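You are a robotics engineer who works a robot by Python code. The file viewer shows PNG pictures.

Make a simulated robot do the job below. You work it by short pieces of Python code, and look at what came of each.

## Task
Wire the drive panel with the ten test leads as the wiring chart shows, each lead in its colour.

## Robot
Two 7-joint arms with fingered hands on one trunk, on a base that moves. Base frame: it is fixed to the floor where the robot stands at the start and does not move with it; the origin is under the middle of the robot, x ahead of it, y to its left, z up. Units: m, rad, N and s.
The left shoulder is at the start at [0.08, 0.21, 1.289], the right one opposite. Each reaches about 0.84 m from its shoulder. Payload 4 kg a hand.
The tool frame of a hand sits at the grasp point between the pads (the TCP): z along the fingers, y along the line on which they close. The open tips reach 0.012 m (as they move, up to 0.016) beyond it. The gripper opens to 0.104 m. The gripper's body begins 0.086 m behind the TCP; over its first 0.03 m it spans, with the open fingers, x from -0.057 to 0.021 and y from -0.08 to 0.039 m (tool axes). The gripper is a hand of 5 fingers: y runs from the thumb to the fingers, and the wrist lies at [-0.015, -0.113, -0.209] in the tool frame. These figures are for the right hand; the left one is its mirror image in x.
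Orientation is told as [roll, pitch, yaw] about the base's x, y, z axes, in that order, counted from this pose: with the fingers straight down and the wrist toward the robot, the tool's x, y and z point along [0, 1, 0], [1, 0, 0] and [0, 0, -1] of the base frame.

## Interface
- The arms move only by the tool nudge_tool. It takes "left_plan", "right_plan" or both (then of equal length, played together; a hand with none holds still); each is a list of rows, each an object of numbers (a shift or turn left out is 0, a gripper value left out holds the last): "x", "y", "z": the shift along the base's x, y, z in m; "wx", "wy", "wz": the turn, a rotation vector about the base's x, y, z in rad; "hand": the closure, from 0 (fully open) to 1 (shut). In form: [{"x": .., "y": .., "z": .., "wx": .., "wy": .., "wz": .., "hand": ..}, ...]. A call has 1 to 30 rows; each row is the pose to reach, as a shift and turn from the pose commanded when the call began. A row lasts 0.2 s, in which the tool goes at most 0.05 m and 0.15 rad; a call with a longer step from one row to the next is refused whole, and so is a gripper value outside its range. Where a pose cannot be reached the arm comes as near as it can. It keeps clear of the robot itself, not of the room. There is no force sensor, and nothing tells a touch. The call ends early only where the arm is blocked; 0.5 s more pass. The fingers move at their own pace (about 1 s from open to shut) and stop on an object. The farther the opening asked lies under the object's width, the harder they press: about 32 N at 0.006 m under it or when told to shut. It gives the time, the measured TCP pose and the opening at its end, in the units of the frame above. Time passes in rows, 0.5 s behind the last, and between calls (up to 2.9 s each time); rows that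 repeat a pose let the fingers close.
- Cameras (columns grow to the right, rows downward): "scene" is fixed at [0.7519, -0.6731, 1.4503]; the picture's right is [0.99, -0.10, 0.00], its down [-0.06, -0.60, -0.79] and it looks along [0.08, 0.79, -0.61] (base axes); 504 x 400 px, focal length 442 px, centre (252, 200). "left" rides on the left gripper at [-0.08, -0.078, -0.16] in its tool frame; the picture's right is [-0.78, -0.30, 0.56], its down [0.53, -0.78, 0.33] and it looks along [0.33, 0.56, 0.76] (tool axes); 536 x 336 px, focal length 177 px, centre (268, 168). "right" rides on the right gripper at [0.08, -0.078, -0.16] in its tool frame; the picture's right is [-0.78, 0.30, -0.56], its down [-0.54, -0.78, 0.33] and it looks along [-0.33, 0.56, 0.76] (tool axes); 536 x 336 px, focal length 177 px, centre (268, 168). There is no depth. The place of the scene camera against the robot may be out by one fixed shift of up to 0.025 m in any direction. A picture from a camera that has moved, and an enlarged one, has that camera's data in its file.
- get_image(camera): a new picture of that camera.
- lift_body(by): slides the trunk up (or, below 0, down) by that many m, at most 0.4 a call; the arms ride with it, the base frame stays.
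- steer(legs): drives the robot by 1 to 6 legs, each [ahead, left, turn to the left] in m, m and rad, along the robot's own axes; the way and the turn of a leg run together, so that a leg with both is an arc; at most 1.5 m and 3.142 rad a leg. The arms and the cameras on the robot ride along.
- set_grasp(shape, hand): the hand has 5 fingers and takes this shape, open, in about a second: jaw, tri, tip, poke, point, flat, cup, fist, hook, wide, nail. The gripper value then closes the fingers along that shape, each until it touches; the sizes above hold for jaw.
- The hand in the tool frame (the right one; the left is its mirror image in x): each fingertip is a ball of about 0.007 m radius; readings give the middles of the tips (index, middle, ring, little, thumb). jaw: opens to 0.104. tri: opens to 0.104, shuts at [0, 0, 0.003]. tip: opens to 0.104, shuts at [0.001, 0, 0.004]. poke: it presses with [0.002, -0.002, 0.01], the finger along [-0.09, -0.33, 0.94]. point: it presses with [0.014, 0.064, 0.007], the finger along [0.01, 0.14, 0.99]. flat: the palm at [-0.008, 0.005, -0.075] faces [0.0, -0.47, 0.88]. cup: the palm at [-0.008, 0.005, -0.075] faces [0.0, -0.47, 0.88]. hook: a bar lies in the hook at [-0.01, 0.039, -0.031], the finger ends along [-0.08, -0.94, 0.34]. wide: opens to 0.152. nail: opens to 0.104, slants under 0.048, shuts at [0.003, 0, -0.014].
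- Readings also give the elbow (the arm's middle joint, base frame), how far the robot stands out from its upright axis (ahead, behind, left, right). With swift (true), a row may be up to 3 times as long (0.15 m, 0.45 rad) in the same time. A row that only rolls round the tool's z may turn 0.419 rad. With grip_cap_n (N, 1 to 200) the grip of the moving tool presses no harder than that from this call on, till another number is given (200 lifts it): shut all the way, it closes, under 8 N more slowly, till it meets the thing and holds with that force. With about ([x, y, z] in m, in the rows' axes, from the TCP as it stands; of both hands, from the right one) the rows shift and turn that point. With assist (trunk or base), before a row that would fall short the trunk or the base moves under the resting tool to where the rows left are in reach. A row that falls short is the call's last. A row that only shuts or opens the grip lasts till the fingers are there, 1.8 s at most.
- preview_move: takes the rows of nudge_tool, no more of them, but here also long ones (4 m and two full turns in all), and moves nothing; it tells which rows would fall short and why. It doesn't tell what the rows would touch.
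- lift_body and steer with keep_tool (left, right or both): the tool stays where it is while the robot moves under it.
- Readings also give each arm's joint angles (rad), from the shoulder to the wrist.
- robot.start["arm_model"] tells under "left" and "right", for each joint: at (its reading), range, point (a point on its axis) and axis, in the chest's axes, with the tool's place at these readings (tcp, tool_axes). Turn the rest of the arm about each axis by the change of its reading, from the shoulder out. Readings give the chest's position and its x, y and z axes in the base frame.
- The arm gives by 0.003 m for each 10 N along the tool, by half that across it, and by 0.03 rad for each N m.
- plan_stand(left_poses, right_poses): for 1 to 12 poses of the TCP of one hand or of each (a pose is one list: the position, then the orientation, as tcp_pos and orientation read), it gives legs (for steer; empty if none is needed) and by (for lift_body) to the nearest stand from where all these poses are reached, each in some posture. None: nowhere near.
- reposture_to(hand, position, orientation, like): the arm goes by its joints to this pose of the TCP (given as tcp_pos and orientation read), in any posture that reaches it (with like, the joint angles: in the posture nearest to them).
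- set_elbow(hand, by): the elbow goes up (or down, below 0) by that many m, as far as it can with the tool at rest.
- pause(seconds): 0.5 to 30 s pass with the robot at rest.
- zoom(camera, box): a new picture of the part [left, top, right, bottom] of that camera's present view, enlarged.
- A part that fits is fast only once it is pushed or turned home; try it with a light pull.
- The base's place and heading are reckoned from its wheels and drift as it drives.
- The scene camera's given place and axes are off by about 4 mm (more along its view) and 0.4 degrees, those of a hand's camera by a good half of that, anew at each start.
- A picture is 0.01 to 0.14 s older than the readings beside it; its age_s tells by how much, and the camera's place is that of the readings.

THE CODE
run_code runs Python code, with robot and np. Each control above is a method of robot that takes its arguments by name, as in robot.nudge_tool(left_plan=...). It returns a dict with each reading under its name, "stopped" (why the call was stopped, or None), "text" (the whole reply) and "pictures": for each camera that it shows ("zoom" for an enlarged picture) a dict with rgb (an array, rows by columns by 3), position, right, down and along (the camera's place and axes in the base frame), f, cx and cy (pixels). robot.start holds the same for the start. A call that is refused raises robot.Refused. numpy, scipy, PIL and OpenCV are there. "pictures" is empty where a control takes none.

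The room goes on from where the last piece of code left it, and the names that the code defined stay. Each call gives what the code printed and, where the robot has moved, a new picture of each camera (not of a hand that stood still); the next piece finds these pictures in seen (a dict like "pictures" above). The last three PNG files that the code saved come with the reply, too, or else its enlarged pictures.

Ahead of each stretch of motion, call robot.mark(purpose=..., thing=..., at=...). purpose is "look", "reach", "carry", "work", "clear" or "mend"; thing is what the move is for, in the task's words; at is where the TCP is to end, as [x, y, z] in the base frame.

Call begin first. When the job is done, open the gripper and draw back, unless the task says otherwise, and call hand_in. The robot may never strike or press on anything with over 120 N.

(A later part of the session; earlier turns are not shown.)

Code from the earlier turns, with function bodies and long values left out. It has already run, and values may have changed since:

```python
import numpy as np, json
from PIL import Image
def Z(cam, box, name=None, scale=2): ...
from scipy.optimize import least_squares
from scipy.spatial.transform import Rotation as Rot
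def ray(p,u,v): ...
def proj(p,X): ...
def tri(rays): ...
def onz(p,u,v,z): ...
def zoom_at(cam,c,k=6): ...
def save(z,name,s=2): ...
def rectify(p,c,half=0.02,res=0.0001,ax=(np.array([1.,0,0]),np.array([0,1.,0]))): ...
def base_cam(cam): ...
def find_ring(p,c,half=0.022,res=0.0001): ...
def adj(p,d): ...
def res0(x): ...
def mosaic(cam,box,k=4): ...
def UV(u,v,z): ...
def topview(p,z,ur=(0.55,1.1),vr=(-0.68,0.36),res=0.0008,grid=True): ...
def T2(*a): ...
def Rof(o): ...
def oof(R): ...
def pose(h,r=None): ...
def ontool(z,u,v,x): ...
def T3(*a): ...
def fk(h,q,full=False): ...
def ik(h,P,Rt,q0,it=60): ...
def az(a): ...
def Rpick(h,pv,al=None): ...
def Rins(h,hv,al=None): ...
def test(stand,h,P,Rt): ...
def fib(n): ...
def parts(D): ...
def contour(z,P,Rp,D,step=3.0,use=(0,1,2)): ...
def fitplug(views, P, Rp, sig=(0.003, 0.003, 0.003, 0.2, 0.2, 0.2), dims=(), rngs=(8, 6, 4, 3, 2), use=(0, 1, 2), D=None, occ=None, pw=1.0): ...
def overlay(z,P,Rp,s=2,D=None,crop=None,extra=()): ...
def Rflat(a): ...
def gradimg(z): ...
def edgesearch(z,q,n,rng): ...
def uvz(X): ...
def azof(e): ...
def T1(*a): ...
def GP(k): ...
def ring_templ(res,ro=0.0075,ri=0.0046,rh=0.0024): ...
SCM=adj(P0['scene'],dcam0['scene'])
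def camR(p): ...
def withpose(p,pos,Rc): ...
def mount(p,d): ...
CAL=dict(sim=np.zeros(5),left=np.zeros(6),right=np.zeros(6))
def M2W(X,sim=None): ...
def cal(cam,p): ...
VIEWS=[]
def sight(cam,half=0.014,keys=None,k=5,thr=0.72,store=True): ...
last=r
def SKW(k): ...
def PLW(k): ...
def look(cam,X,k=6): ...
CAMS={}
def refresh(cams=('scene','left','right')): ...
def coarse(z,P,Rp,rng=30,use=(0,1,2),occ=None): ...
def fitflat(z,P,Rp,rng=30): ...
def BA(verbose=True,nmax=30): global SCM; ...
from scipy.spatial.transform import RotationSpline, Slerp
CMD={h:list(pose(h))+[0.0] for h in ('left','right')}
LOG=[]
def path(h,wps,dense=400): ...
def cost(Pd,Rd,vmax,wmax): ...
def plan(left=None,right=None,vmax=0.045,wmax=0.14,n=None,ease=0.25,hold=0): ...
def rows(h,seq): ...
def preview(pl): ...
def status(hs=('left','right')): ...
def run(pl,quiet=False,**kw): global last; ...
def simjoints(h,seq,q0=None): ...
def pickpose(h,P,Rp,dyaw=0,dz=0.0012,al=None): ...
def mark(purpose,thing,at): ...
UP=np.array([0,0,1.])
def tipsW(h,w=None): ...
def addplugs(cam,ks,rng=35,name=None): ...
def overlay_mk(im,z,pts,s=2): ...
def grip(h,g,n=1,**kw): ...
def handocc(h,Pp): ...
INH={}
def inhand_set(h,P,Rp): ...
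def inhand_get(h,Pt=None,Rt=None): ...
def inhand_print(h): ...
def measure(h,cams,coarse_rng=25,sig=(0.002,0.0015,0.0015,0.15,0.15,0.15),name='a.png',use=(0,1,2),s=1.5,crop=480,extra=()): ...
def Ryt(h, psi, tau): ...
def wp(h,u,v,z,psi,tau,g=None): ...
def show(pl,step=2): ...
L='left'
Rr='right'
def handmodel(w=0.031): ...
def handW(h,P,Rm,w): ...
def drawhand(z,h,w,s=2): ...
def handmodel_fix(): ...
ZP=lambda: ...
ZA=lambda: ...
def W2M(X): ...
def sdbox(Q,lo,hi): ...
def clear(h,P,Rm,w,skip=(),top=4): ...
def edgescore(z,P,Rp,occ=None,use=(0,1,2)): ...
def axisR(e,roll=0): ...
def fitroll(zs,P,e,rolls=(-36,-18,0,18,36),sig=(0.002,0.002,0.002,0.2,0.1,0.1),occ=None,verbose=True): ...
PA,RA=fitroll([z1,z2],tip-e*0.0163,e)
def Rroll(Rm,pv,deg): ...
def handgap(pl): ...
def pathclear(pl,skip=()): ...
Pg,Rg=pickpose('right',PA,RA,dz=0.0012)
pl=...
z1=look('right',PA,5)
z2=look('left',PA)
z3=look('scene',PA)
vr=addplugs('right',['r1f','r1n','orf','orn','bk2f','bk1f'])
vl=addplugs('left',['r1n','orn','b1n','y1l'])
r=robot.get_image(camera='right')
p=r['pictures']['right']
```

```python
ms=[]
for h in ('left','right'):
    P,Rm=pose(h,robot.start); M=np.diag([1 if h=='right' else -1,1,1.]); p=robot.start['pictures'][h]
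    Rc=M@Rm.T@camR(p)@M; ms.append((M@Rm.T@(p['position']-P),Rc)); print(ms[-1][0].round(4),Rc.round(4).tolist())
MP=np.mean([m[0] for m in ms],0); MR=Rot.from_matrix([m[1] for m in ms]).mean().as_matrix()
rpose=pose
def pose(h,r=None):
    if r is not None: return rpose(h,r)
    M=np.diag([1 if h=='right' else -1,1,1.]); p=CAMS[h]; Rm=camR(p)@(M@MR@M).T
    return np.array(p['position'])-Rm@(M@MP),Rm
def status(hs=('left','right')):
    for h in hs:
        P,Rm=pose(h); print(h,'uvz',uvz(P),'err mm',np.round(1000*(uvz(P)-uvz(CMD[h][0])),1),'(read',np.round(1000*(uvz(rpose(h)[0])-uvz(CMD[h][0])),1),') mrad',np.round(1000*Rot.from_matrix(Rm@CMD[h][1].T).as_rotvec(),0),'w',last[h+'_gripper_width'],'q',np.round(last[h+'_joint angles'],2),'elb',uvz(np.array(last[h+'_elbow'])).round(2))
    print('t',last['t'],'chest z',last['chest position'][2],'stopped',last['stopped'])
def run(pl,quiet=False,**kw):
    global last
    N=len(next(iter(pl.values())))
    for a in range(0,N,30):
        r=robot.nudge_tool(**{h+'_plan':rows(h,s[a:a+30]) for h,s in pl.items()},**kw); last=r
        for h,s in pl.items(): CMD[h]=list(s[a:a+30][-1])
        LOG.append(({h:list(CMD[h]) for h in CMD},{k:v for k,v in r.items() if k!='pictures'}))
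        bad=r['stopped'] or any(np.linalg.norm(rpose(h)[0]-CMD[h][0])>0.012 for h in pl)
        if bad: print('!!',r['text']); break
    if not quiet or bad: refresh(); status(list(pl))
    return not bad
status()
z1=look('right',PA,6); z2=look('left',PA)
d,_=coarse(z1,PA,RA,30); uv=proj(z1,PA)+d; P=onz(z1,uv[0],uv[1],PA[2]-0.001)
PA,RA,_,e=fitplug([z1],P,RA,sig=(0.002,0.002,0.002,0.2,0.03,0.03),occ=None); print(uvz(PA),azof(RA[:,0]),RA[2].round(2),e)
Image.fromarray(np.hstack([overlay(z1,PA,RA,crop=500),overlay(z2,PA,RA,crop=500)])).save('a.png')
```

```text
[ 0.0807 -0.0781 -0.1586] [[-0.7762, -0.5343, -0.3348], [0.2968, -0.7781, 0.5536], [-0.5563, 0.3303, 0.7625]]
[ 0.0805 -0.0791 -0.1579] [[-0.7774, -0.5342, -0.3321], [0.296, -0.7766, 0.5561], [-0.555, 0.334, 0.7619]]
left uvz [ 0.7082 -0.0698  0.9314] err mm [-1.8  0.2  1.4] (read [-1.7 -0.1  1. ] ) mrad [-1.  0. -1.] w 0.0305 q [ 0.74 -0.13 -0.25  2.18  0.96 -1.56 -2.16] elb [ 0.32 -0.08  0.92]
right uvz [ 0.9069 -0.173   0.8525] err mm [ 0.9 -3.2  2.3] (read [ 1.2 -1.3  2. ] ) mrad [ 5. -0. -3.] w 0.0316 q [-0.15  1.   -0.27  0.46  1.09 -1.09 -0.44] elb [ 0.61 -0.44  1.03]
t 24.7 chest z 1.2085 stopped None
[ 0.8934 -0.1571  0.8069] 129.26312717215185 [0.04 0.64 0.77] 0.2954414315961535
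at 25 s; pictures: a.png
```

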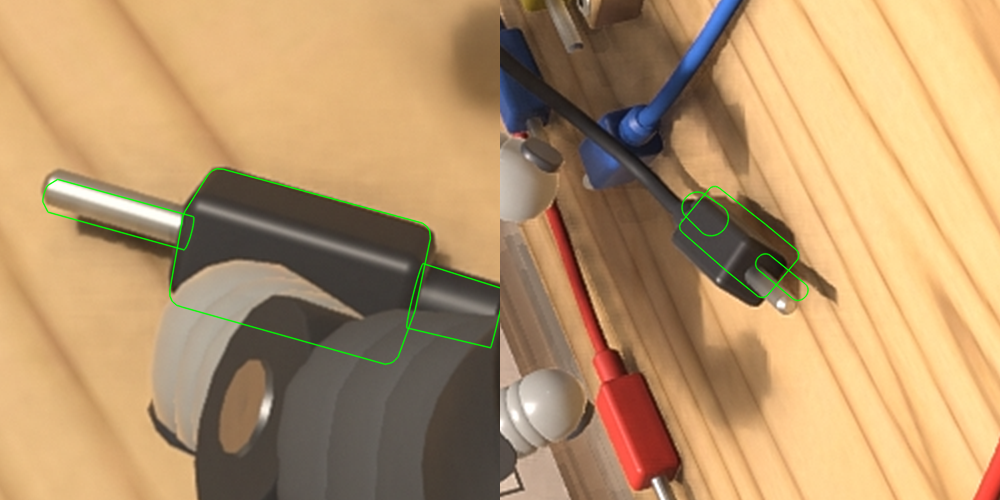

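```python
def rel(h,P,Rm,wz=1.0):
    Pc,Rc=pose(h); d=CMD[h][0]-Pc; d[2]*=wz
    return P+d,Rm
Pg,Rg=pickpose('right',PA,RA,dz=0.0012)
Pc,_=rel('right',Pg,Rg,0.4); print(uvz(Pc))
run(plan(right=[(Pc+UP*0.015,Rg,0.69),(Pc,Rg,0.70)],vmax=0.012))
za=look('right',PA,6)
grip('right',1.0,grip_cap_n=10); print(last['right_fingertips'])
zb=look('right',PA,6); zc=look('left',PA,6)
save(za,'a.png');save(zb,'b.png');save(zc,'c.png')
```

```text
[ 0.9042 -0.1683  0.8085]
right uvz [ 0.9054 -0.1694  0.8119] err mm [ 1.2 -1.1  3.4] (read [ 0.  -0.4  3.1] ) mrad [ 7.  1. -0.] w 0.0313 q [-0.2   1.07 -0.22  0.18  1.16 -1.02 -0.66] elb [ 0.62 -0.42  1.05]
t 26.2 chest z 1.2102 stopped None
right uvz [ 0.9058 -0.169   0.8121] err mm [ 1.6 -0.7  3.6] (read [ 0.3 -0.1  3.3] ) mrad [ 7.  1. -1.] w 0.0142 q [-0.2   1.07 -0.22  0.18  1.16 -1.02 -0.65] elb [ 0.62 -0.42  1.05]
t 26.9 chest z 1.2101 stopped None
[[0.0008, 0.0165, 0.0048], [-0.0088, -0.0039, -0.0467], [-0.0252, -0.0068, -0.0553], [-0.0358, -0.0081, -0.062], [0.0015, -0.0178, 0.0036]]
at 27 s; pictures: scene, right, a.png, b.png, c.png
```

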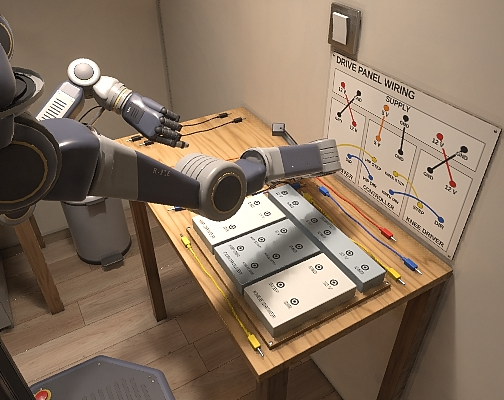

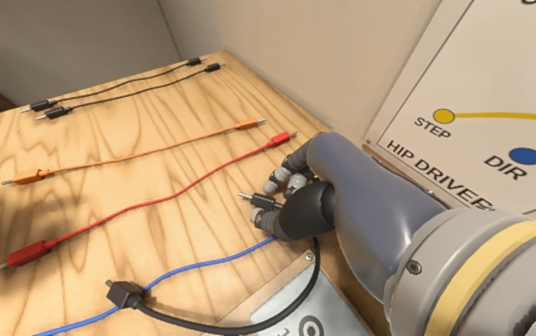

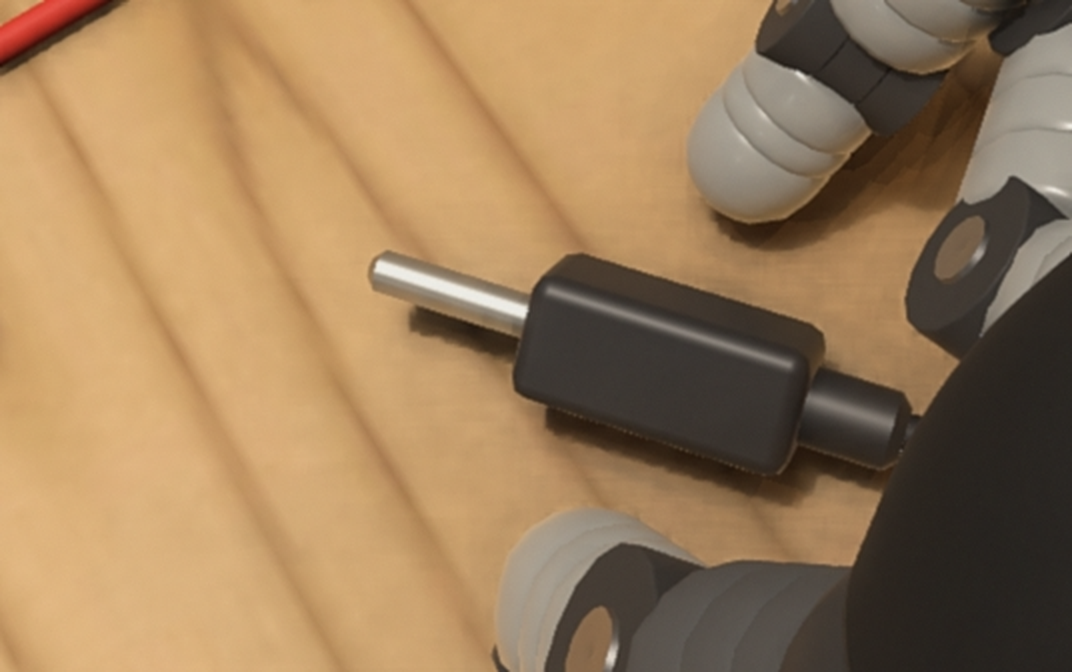

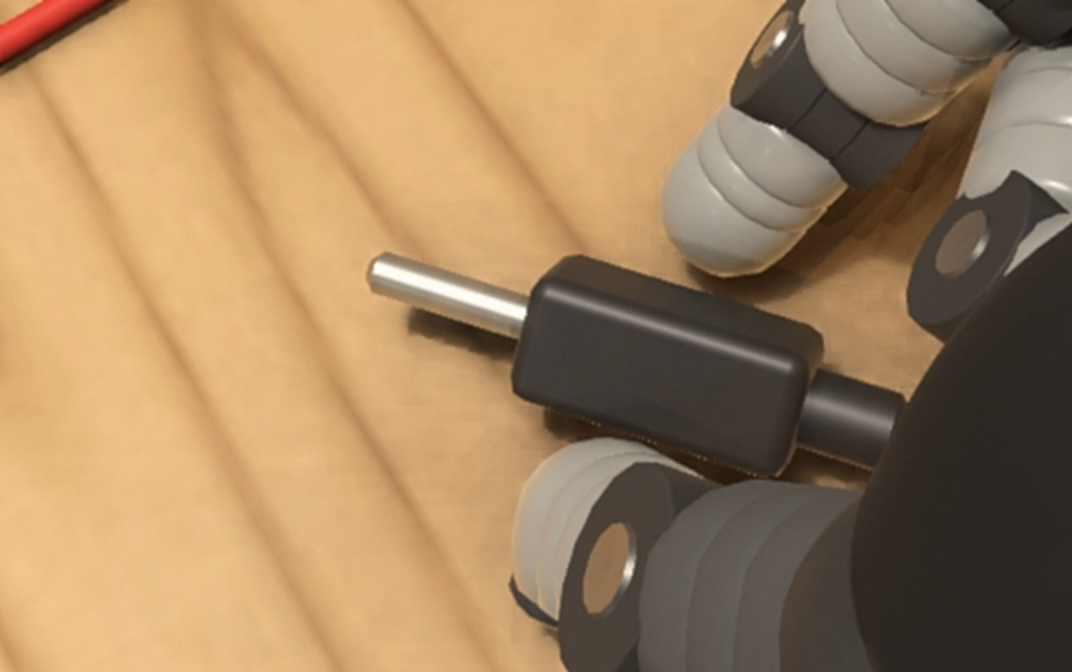

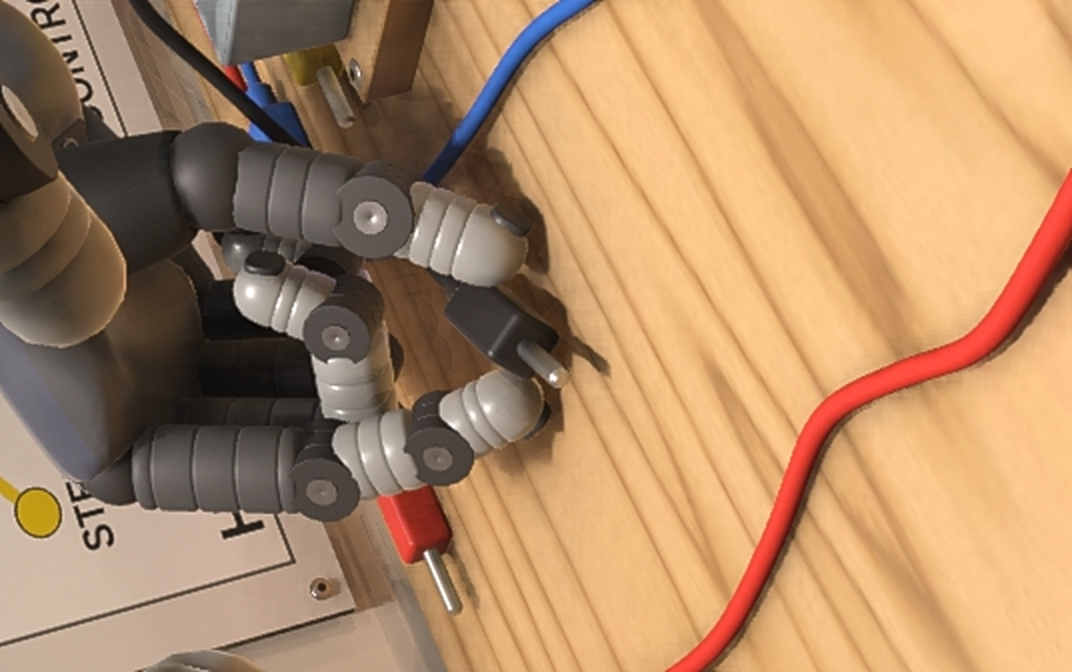

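```python
refresh(); status(['right'])
zb=look('right',PA,6); zc=look('left',PA,6)
save(zb,'b.png');save(zc,'c.png'); print(zb['age_s'])
```

```text
right uvz [ 0.9058 -0.169   0.8121] err mm [ 1.6 -0.7  3.6] (read [ 0.3 -0.1  3.3] ) mrad [ 7.  1. -1.] w 0.0142 q [-0.2   1.07 -0.22  0.18  1.16 -1.02 -0.65] elb [ 0.62 -0.42  1.05]
t 26.9 chest z 1.2101 stopped None
0.027
at 27 s; pictures: b.png, c.png
```

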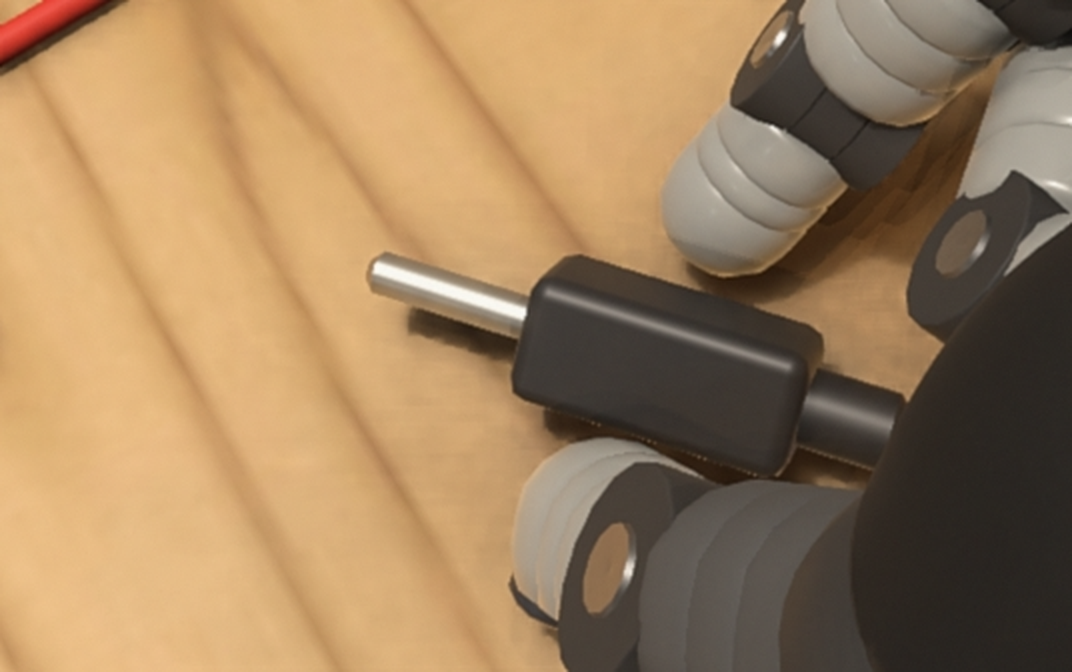

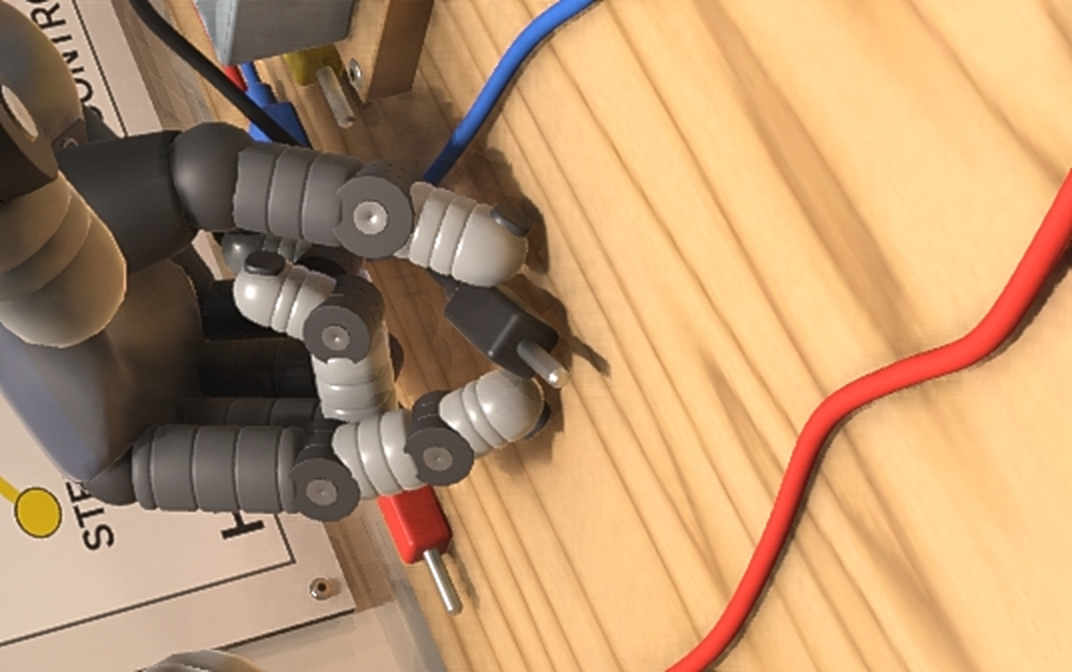

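```python
def wait(s=0.5,hs=('left','right'),quiet=False):
    global last
    last=robot.pause(seconds=s); refresh()
    if not quiet: status(hs)
wait(1.0,['right']); print(last['right_fingertips'])
zb=look('right',PA,6); zc=look('left',PA,6)
save(zb,'b.png');save(zc,'c.png')
```

```text
right uvz [ 0.9039 -0.1696  0.8095] err mm [-0.3 -1.3  1. ] (read [ 0.3 -0.1  2.8] ) mrad [ 5.  1. -2.] w 0.011 q [-0.2   1.06 -0.22  0.18  1.16 -1.02 -0.66] elb [ 0.62 -0.42  1.05]
t 27.9 chest z 1.2083 stopped None
[[0.0, 0.0071, 0.0031], [-0.0093, -0.004, -0.0516], [-0.0251, -0.0076, -0.0599], [-0.0353, -0.007, -0.066], [0.002, -0.0083, 0.0005]]
at 31 s; pictures: scene, right, b.png, c.png
```

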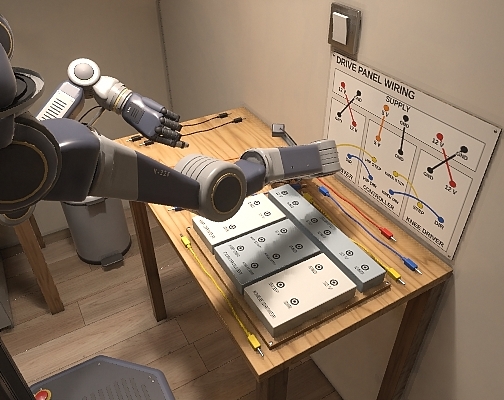

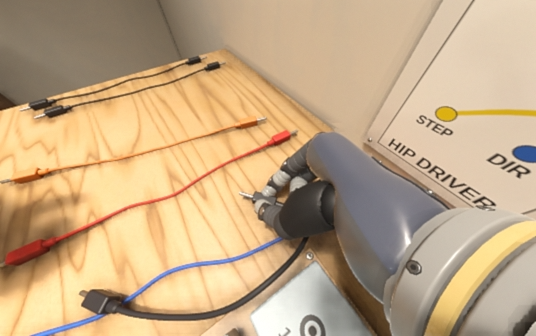

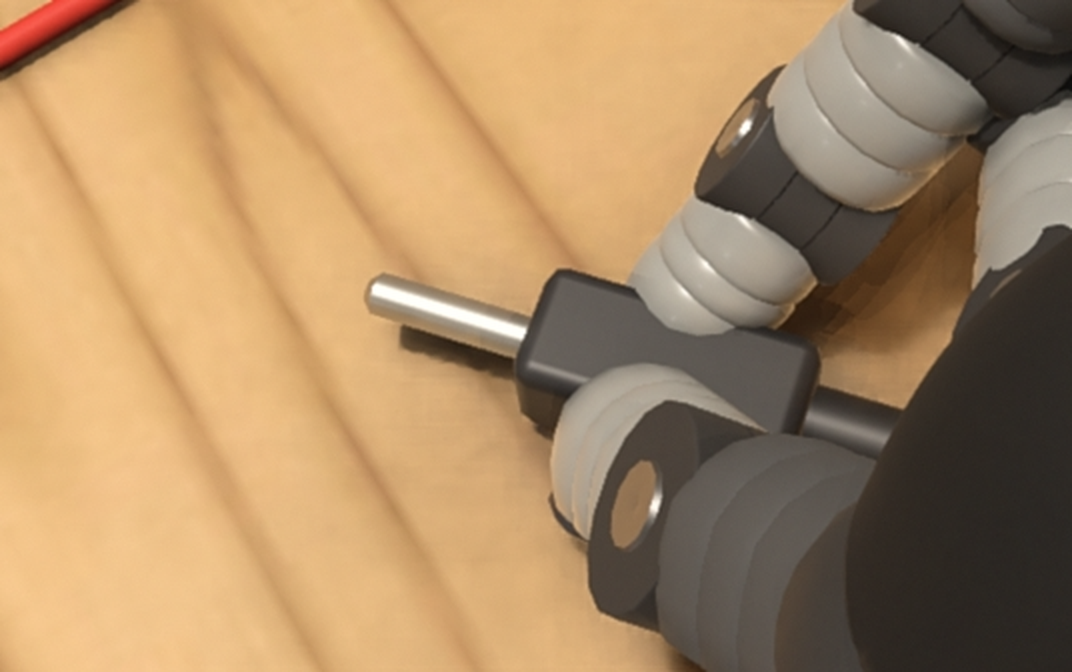

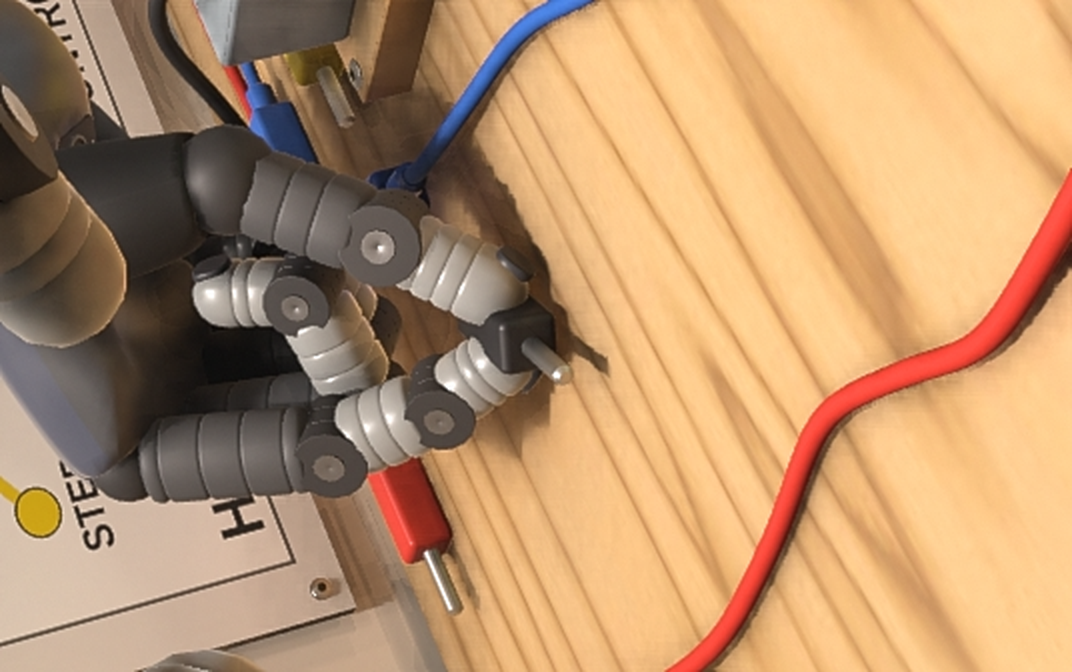

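```python
wait(0.5,['right']); print(last['text'])
zb=look('right',PA,6); zc=look('left',PA,6)
INH['right']=(pose('right')[1].T@(PA-pose('right')[0]),pose('right')[1].T@axisR(RA[:,0],10))
zs=measure('right',['right','left'],sig=(0.002,0.002,0.002,0.4,0.1,0.1),s=2,crop=600)
im=overlay_mk(overlay(zb,None,None),zb,tipsW('right')); Image.fromarray(im).save('b.png')
im=overlay_mk(overlay(zc,None,None,s=4),zc,tipsW('right'),s=4); Image.fromarray(im[350:1000,400:1300]).save('c.png')
```

```text
right uvz [ 0.9039 -0.1696  0.8095] err mm [-0.3 -1.3  1. ] (read [ 0.1 -0.1  2.9] ) mrad [ 5.  1. -1.] w 0.0107 q [-0.2   1.06 -0.22  0.19  1.16 -1.02 -0.65] elb [ 0.62 -0.42  1.05]
t 34.7 chest z 1.2084 stopped None
t: 34.7
left_tcp_pos: [0.6752, 0.2247, 0.9314]
left_orientation: [0.923, 0.0, -1.152]
left_gripper_width: 0.0305
left_shape: tip
left_fingertips: [[-0.0004, 0.0233, 0.0041], [0.0087, -0.0024, -0.0466], [0.0248, -0.0084, -0.0561], [0.0355, -0.0083, -0.062], [-0.0001, -0.0253, 0.0025]]
left_joint angles: [0.738, -0.131, -0.248, 2.176, 0.955, -1.559, -2.155]
left_elbow: [0.3304, 0.0582, 0.9142]
right_tcp_pos: [0.8944, 0.215, 0.8114]
right_orientation: [0.649, -0.004, 1.105]
right_gripper_width: 0.0107
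right_shape: tip
right_fingertips: [[0.0, 0.0071, 0.0031], [-0.0083, -0.0021, -0.059], [-0.0243, -0.0047, -0.0653], [-0.0364, -0.0062, -0.0702], [0.002, -0.0083, 0.0005]]
right_joint angles: [-0.199, 1.063, -0.218, 0.187, 1.155, -1.018, -0.654]
right_elbow: [0.7376, -0.1301, 1.046]
trunk travel left (down, up): [-0.584, 0.256]
robot x, y, heading: [0.3704, -0.1157, 0.422]
stands out: [0.695, 0.27, 0.361, 0.286]
chest position: [0.3744, -0.1139, 1.2084]
chest axes: [[0.9131, 0.4077, -0.0021], [-0.4077, 0.9131, -0.0004], [0.0017, 0.0012, 1.0]]
right in hand: alpha 35.3 skew -0.5 roll -35.7 tip [24.6 -0.6 22.4] pinch in plug [-14.9   2.1   2.4]
  rms 0.39 pin dir [-0.6381  0.7693  0.0325] tip [ 0.8825 -0.1442  0.8065]
at 38 s; pictures: scene, a.png, b.png, c.png
```

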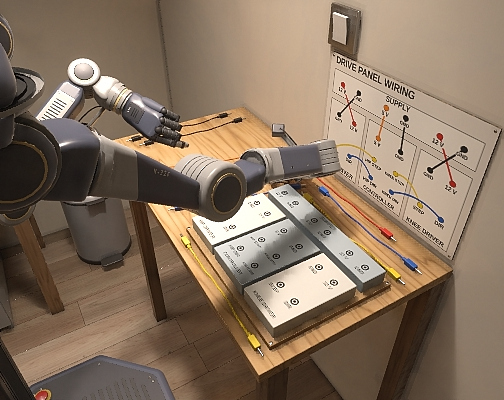

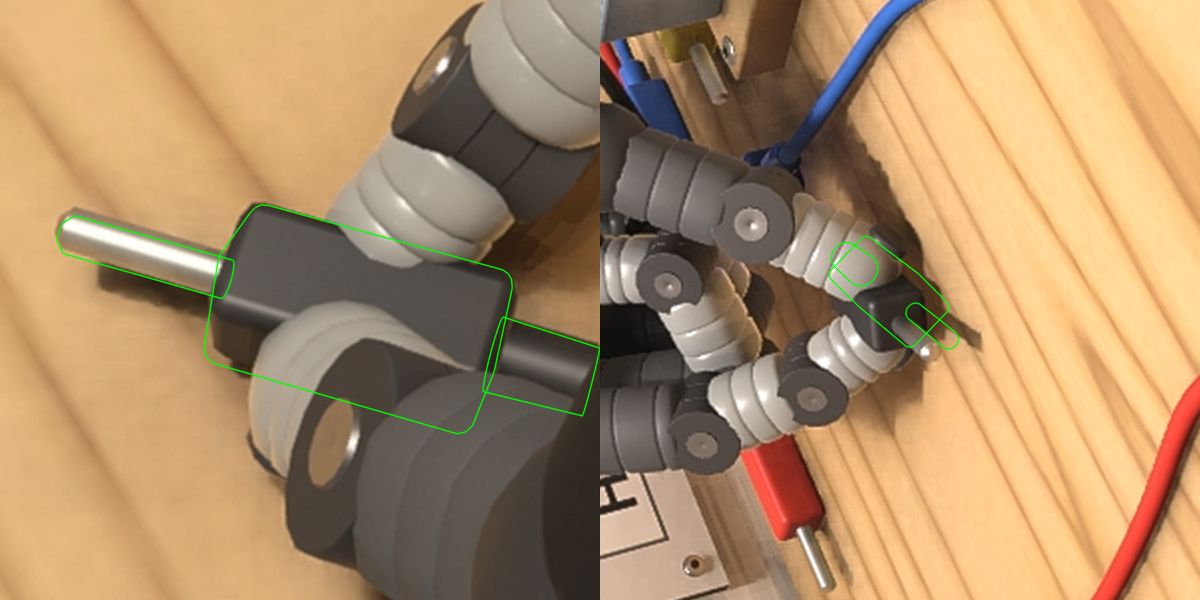

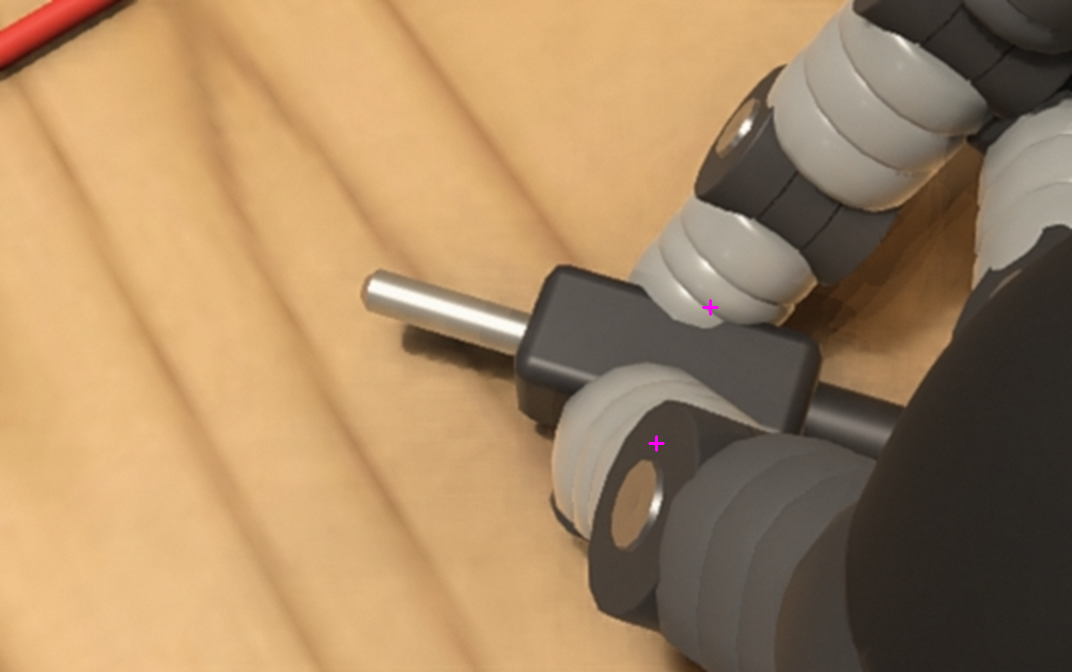

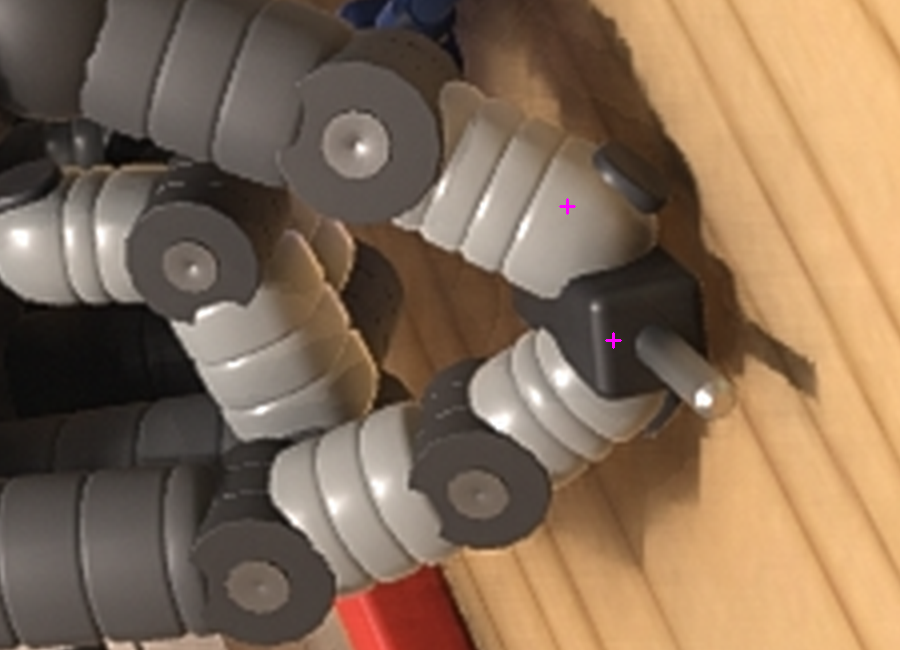

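```python
grip('right',1.0,n=3,grip_cap_n=4); print(last['right_fingertips'])
wait(0.5,['right']); print(last['right_fingertips'])
zb=look('right',PA,6); zc=look('left',PA,6)
im=overlay_mk(overlay(zb,None,None),zb,tipsW('right')); Image.fromarray(im).save('b.png')
im=overlay(zc,None,None,s=4); Image.fromarray(im[350:1000,400:1300]).save('c.png')
```

```text
right uvz [ 0.9042 -0.1695  0.8101] err mm [ 0.  -1.2  1.6] (read [0.2 0.1 3.3] ) mrad [ 6.  0. -2.] w 0.0093 q [-0.2   1.06 -0.22  0.19  1.16 -1.02 -0.65] elb [ 0.62 -0.42  1.05]
t 43.0 chest z 1.2084 stopped None
[[0.001, 0.0082, 0.0033], [-0.0083, -0.0021, -0.059], [-0.0243, -0.0047, -0.0653], [-0.0364, -0.0062, -0.0702], [0.0016, -0.009, 0.0018]]
right uvz [ 0.9042 -0.1696  0.8101] err mm [ 0.  -1.3  1.6] (read [-1.2  0.4  2.7] ) mrad [ 6.  0. -2.] w 0.0084 q [-0.2   1.06 -0.22  0.19  1.16 -1.02 -0.65] elb [ 0.62 -0.42  1.05]
t 43.6 chest z 1.2084 stopped None
[[0.001, 0.0082, 0.0033], [-0.0078, -0.0031, -0.0562], [-0.0244, -0.0049, -0.064], [-0.036, -0.0065, -0.0687], [0.0016, -0.009, 0.0018]]
at 44 s; pictures: scene, b.png, c.png
```

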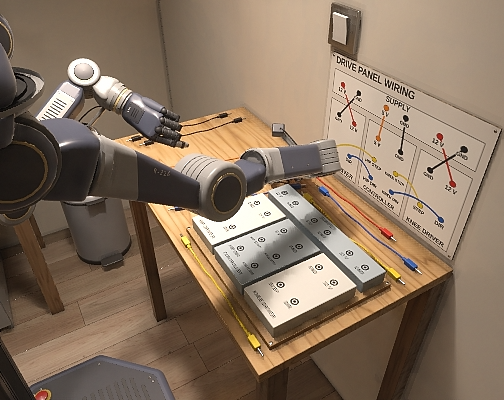

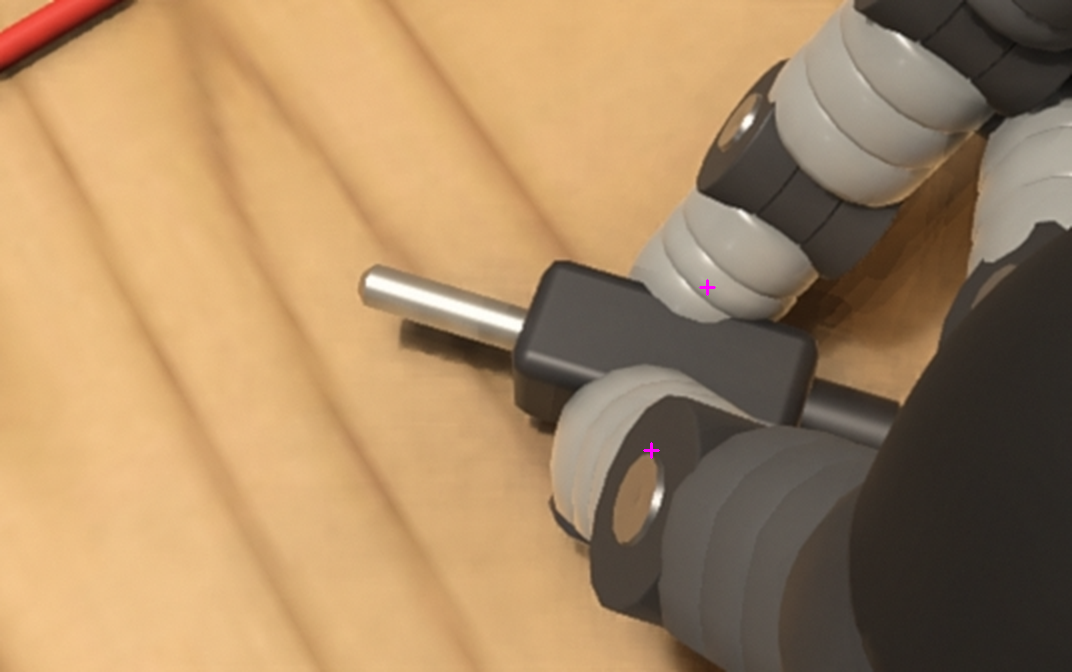

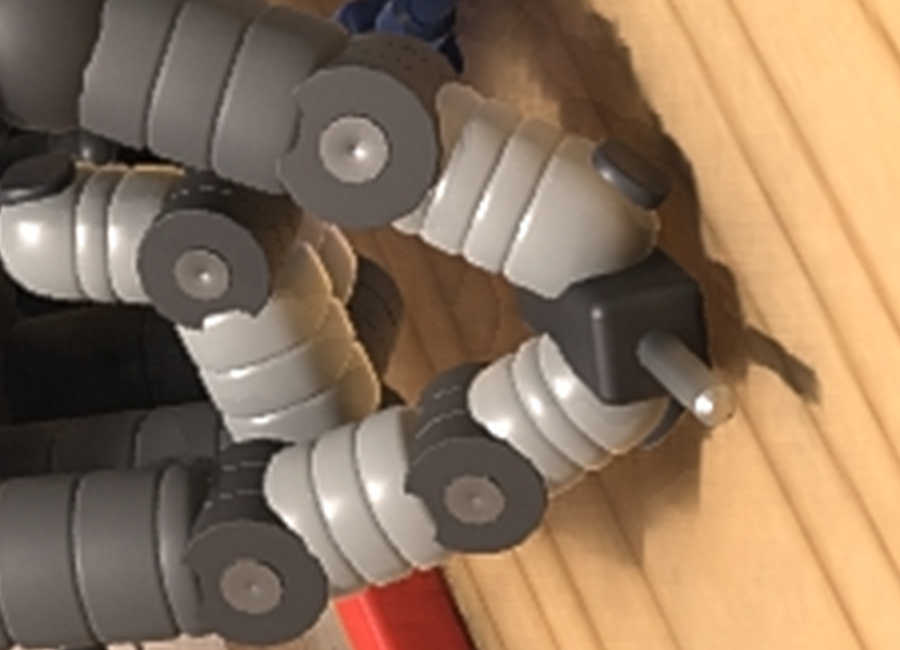

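```python
mark('carry','black test lead',SKW('SGc')+UP*0.02)
pl=plan(right=[wp(Rr,0.895,-0.172,0.87,42,-30),wp(Rr,0.86,-0.18,0.96,58,5),wp(Rr,0.82,-0.20,1.05,78,40),wp(Rr,0.81,-0.23,1.10,90,53)],vmax=0.03,wmax=0.11)
show(pl,0); print(handgap(pl)); preview(pl)
run(pl); print(last['right_fingertips'])
save(look('scene',UV(0.83,-0.23,1.0),2),'a.png')
save(look('left',UV(0.83,-0.23,0.95),1.5),'b.png')
save(look('right',pose('right')[0],5),'c.png')
```

```text
right min margin 0.11 max err 0.0 max dq 0.17
0.126
22 rows; every row is in reach
right fingertips at the last pose, as now bent (base frame): [[0.831, 0.127, 1.098], [0.798, 0.1, 1.141], [0.802, 0.1, 1.159], [0.805, 0.099, 1.171], [0.837, 0.111, 1.098]]
right uvz [ 0.8083 -0.2308  1.1008] err mm [-1.7 -0.8  0.8] (read [ 0.9 -0.7  0.5] ) mrad [-1. -1. -1.] w 0.0022 q [ 0.24  0.92 -0.83  1.94  0.61 -1.36 -0.84] elb [ 0.59 -0.54  1.02]
t 48.4 chest z 1.2085 stopped None
[[0.0022, 0.0075, 0.0042], [-0.0072, -0.0034, -0.0536], [-0.0253, -0.0055, -0.0613], [-0.0369, -0.0069, -0.0669], [0.0009, -0.009, 0.0029]]
at 49 s; pictures: scene, right, a.png, b.png, c.png
```

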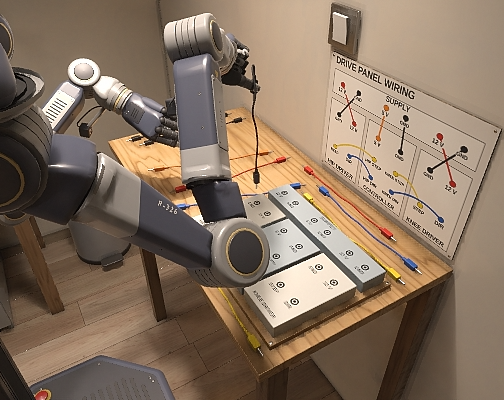

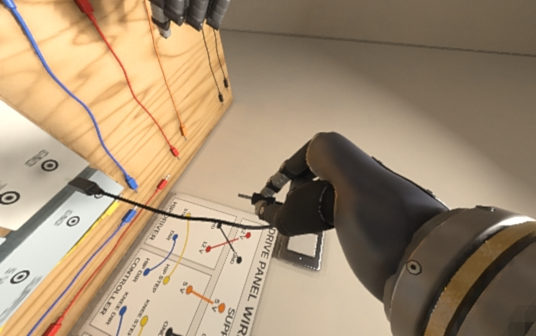

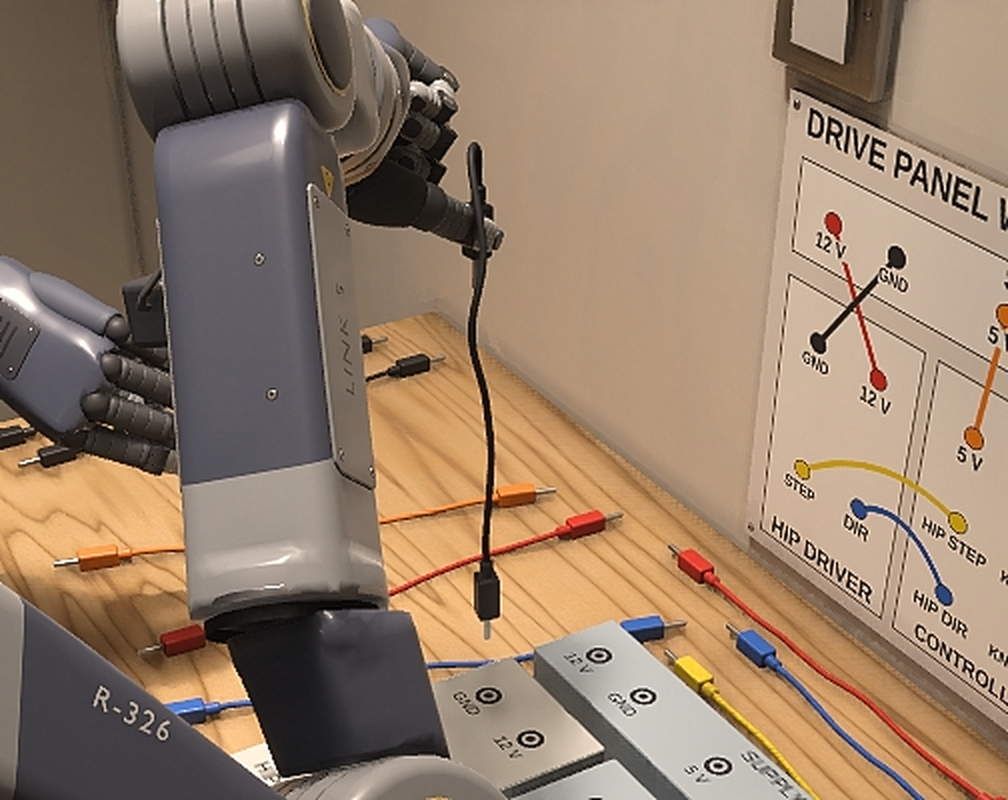

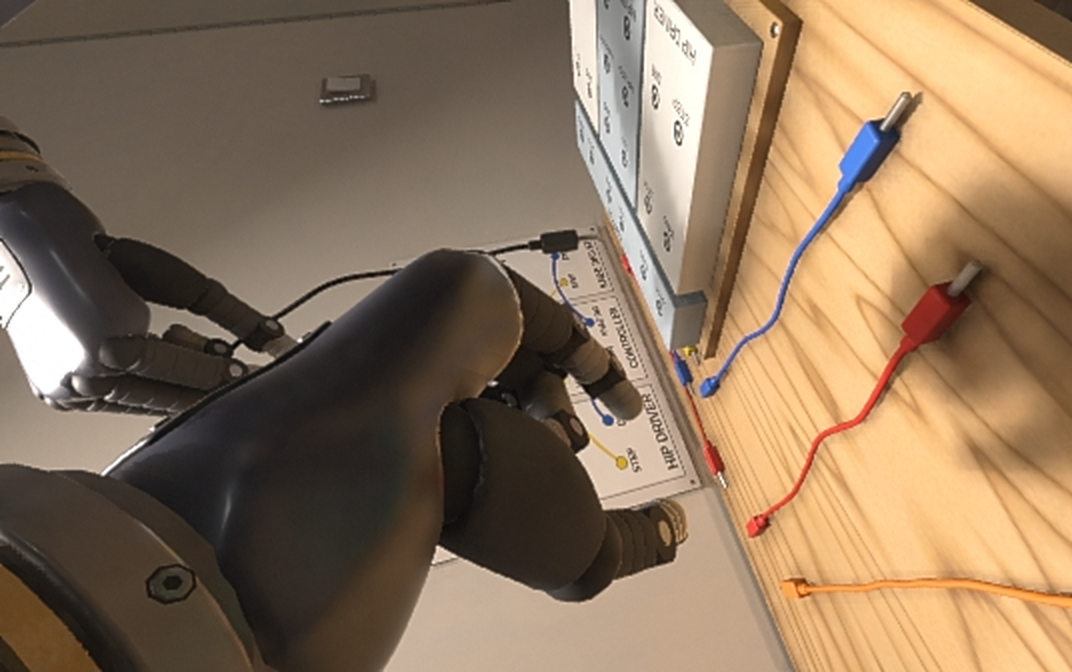

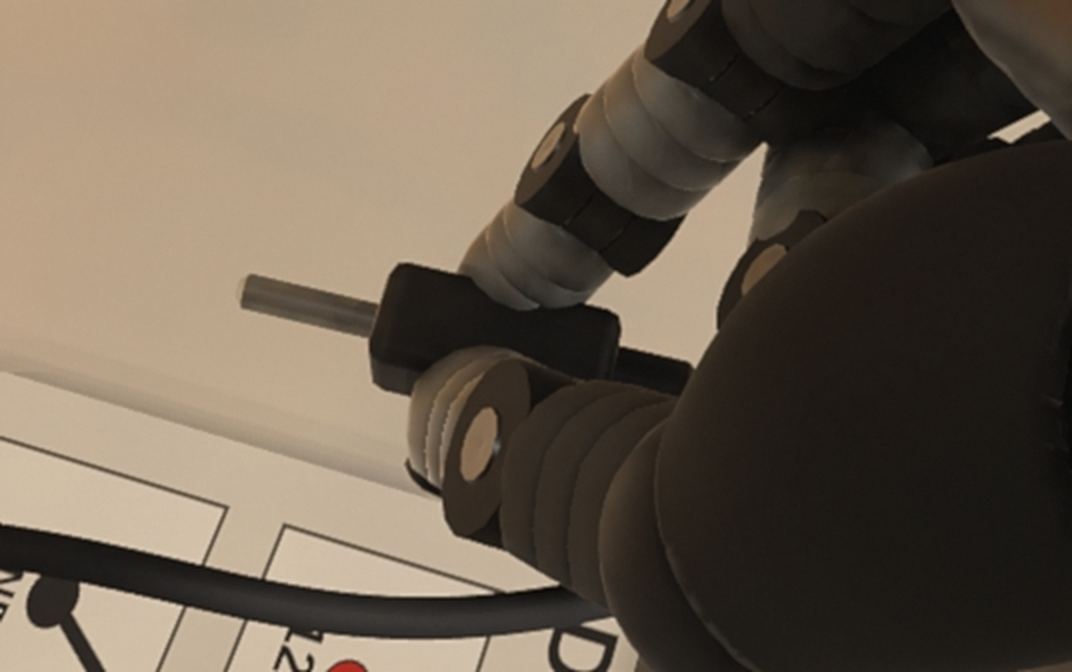

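```python
def pnp(cam,v=None,**kw):
    # camera pose from the sockets it sees now; returns the correction for this view
    v=v or sight(cam,**kw); ks=[k for k in v['ob'] if v['ob'][k][1]>0.82]
    p=mount(v['p'],CAL[cam]); X=np.array([SKW(k) for k in ks]).reshape(-1,3); uv=np.array([v['ob'][k][0] for k in ks]).reshape(-1,2)
    def f(d):
        q=viewfix(p,d); return np.r_[d/([0.001]*3+[0.002]*3),((proj(q,X)-uv)/0.08).ravel()]
    s=least_squares(f,np.zeros(6),x_scale=0.001,loss='soft_l1',f_scale=2)
    FIX[cam]=(np.array(v['p']['position']),s.x); print('  pnp',cam,len(ks),np.round(1000*s.x,1),'px',round(float(np.sqrt(np.mean(s.fun[6:]**2))*0.08),2) if ks else None)
def viewfix(p,d):
    Rc=camR(p); tc=p['position']+Rc[:,2]*0.19; Rd=Rot.from_rotvec(d[3:]).as_matrix()
    return withpose(p,tc+Rd@(p['position']-tc)+d[:3],Rd@Rc)
FIX={}
def fixof(cam,p):
    return FIX[cam][1] if cam in FIX and np.allclose(FIX[cam][0],p['position'],atol=1e-6) else np.zeros(6)
def cal(cam,p):
    if cam=='scene': return withpose(p,M2W(SCM['position']),Rot.from_euler('z',CAL['sim'][3]).as_matrix()@camR(SCM))
    return viewfix(mount(p,CAL[cam]),fixof(cam,p))
def pose(h,r=None):
    if r is not None: return rpose(h,r)
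    M=np.diag([1 if h=='right' else -1,1,1.]); p=viewfix(CAMS[h],fixof(h,CAMS[h])); Rm=camR(p)@(M@MR@M).T
    return np.array(p['position'])-Rm@(M@MP),Rm
wait(0.5)
pnp('left');pnp('right')
zs=cal('scene',CAMS['scene']); 
X,e=tri([ray(zs,257,177),ray(cal('left',CAMS['left']),*proj(cal('left',CAMS['left']),UV(0.8,-0.27,0.9))),ray(cal('right',CAMS['right']),85,186)]); 
X,e=tri([ray(zs,257,177),ray(cal('right',CAMS['right']),85,186)]); print(uvz(X),e)
ims=[]
for i in range(3):
    if i: wait(0.5,quiet=True)
    zz=[look(c,X) for c in ('scene','left','right')]; ims.append(np.hstack([z['rgb'][:336] if c else z['rgb'][32:368] for c,z in enumerate(zz)])); print(last['t'])
Image.fromarray(np.vstack(ims)).save('a.png')
```

```text
left uvz [ 0.7082 -0.0701  0.9316] err mm [-1.8 -0.1  1.6] (read [-1.7 -0.4  1.3] ) mrad [-1.  1. -1.] w 0.0305 q [ 0.74 -0.13 -0.25  2.17  0.96 -1.56 -2.15] elb [ 0.33 -0.08  0.91]
right uvz [ 0.8083 -0.2307  1.1008] err mm [-1.7 -0.7  0.8] (read [ 0.7 -0.8  0.1] ) mrad [-1. -1. -1.] w 0.0022 q [ 0.24  0.92 -0.83  1.94  0.61 -1.36 -0.84] elb [ 0.59 -0.54  1.02]
t 49.5 chest z 1.2085 stopped None
left 14 mean off mm [1.16 0.31] score 0.91
  pnp left 14 [-0.3 -0.9 -0.1  0.6  0.2 -0. ] px 0.01
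right 4 mean off mm [-1.25 -0.75] score 0.94
  pnp right 4 [ 0.5  0.4  0.6  0.7 -1.1  0.4] px 0.02
[ 0.7921 -0.2783  0.9194] [np.float64(0.001018419833905909), np.float64(0.00101841983390578)]
49.5
50.0
50.5
at 50 s; pictures: scene, a.png
```

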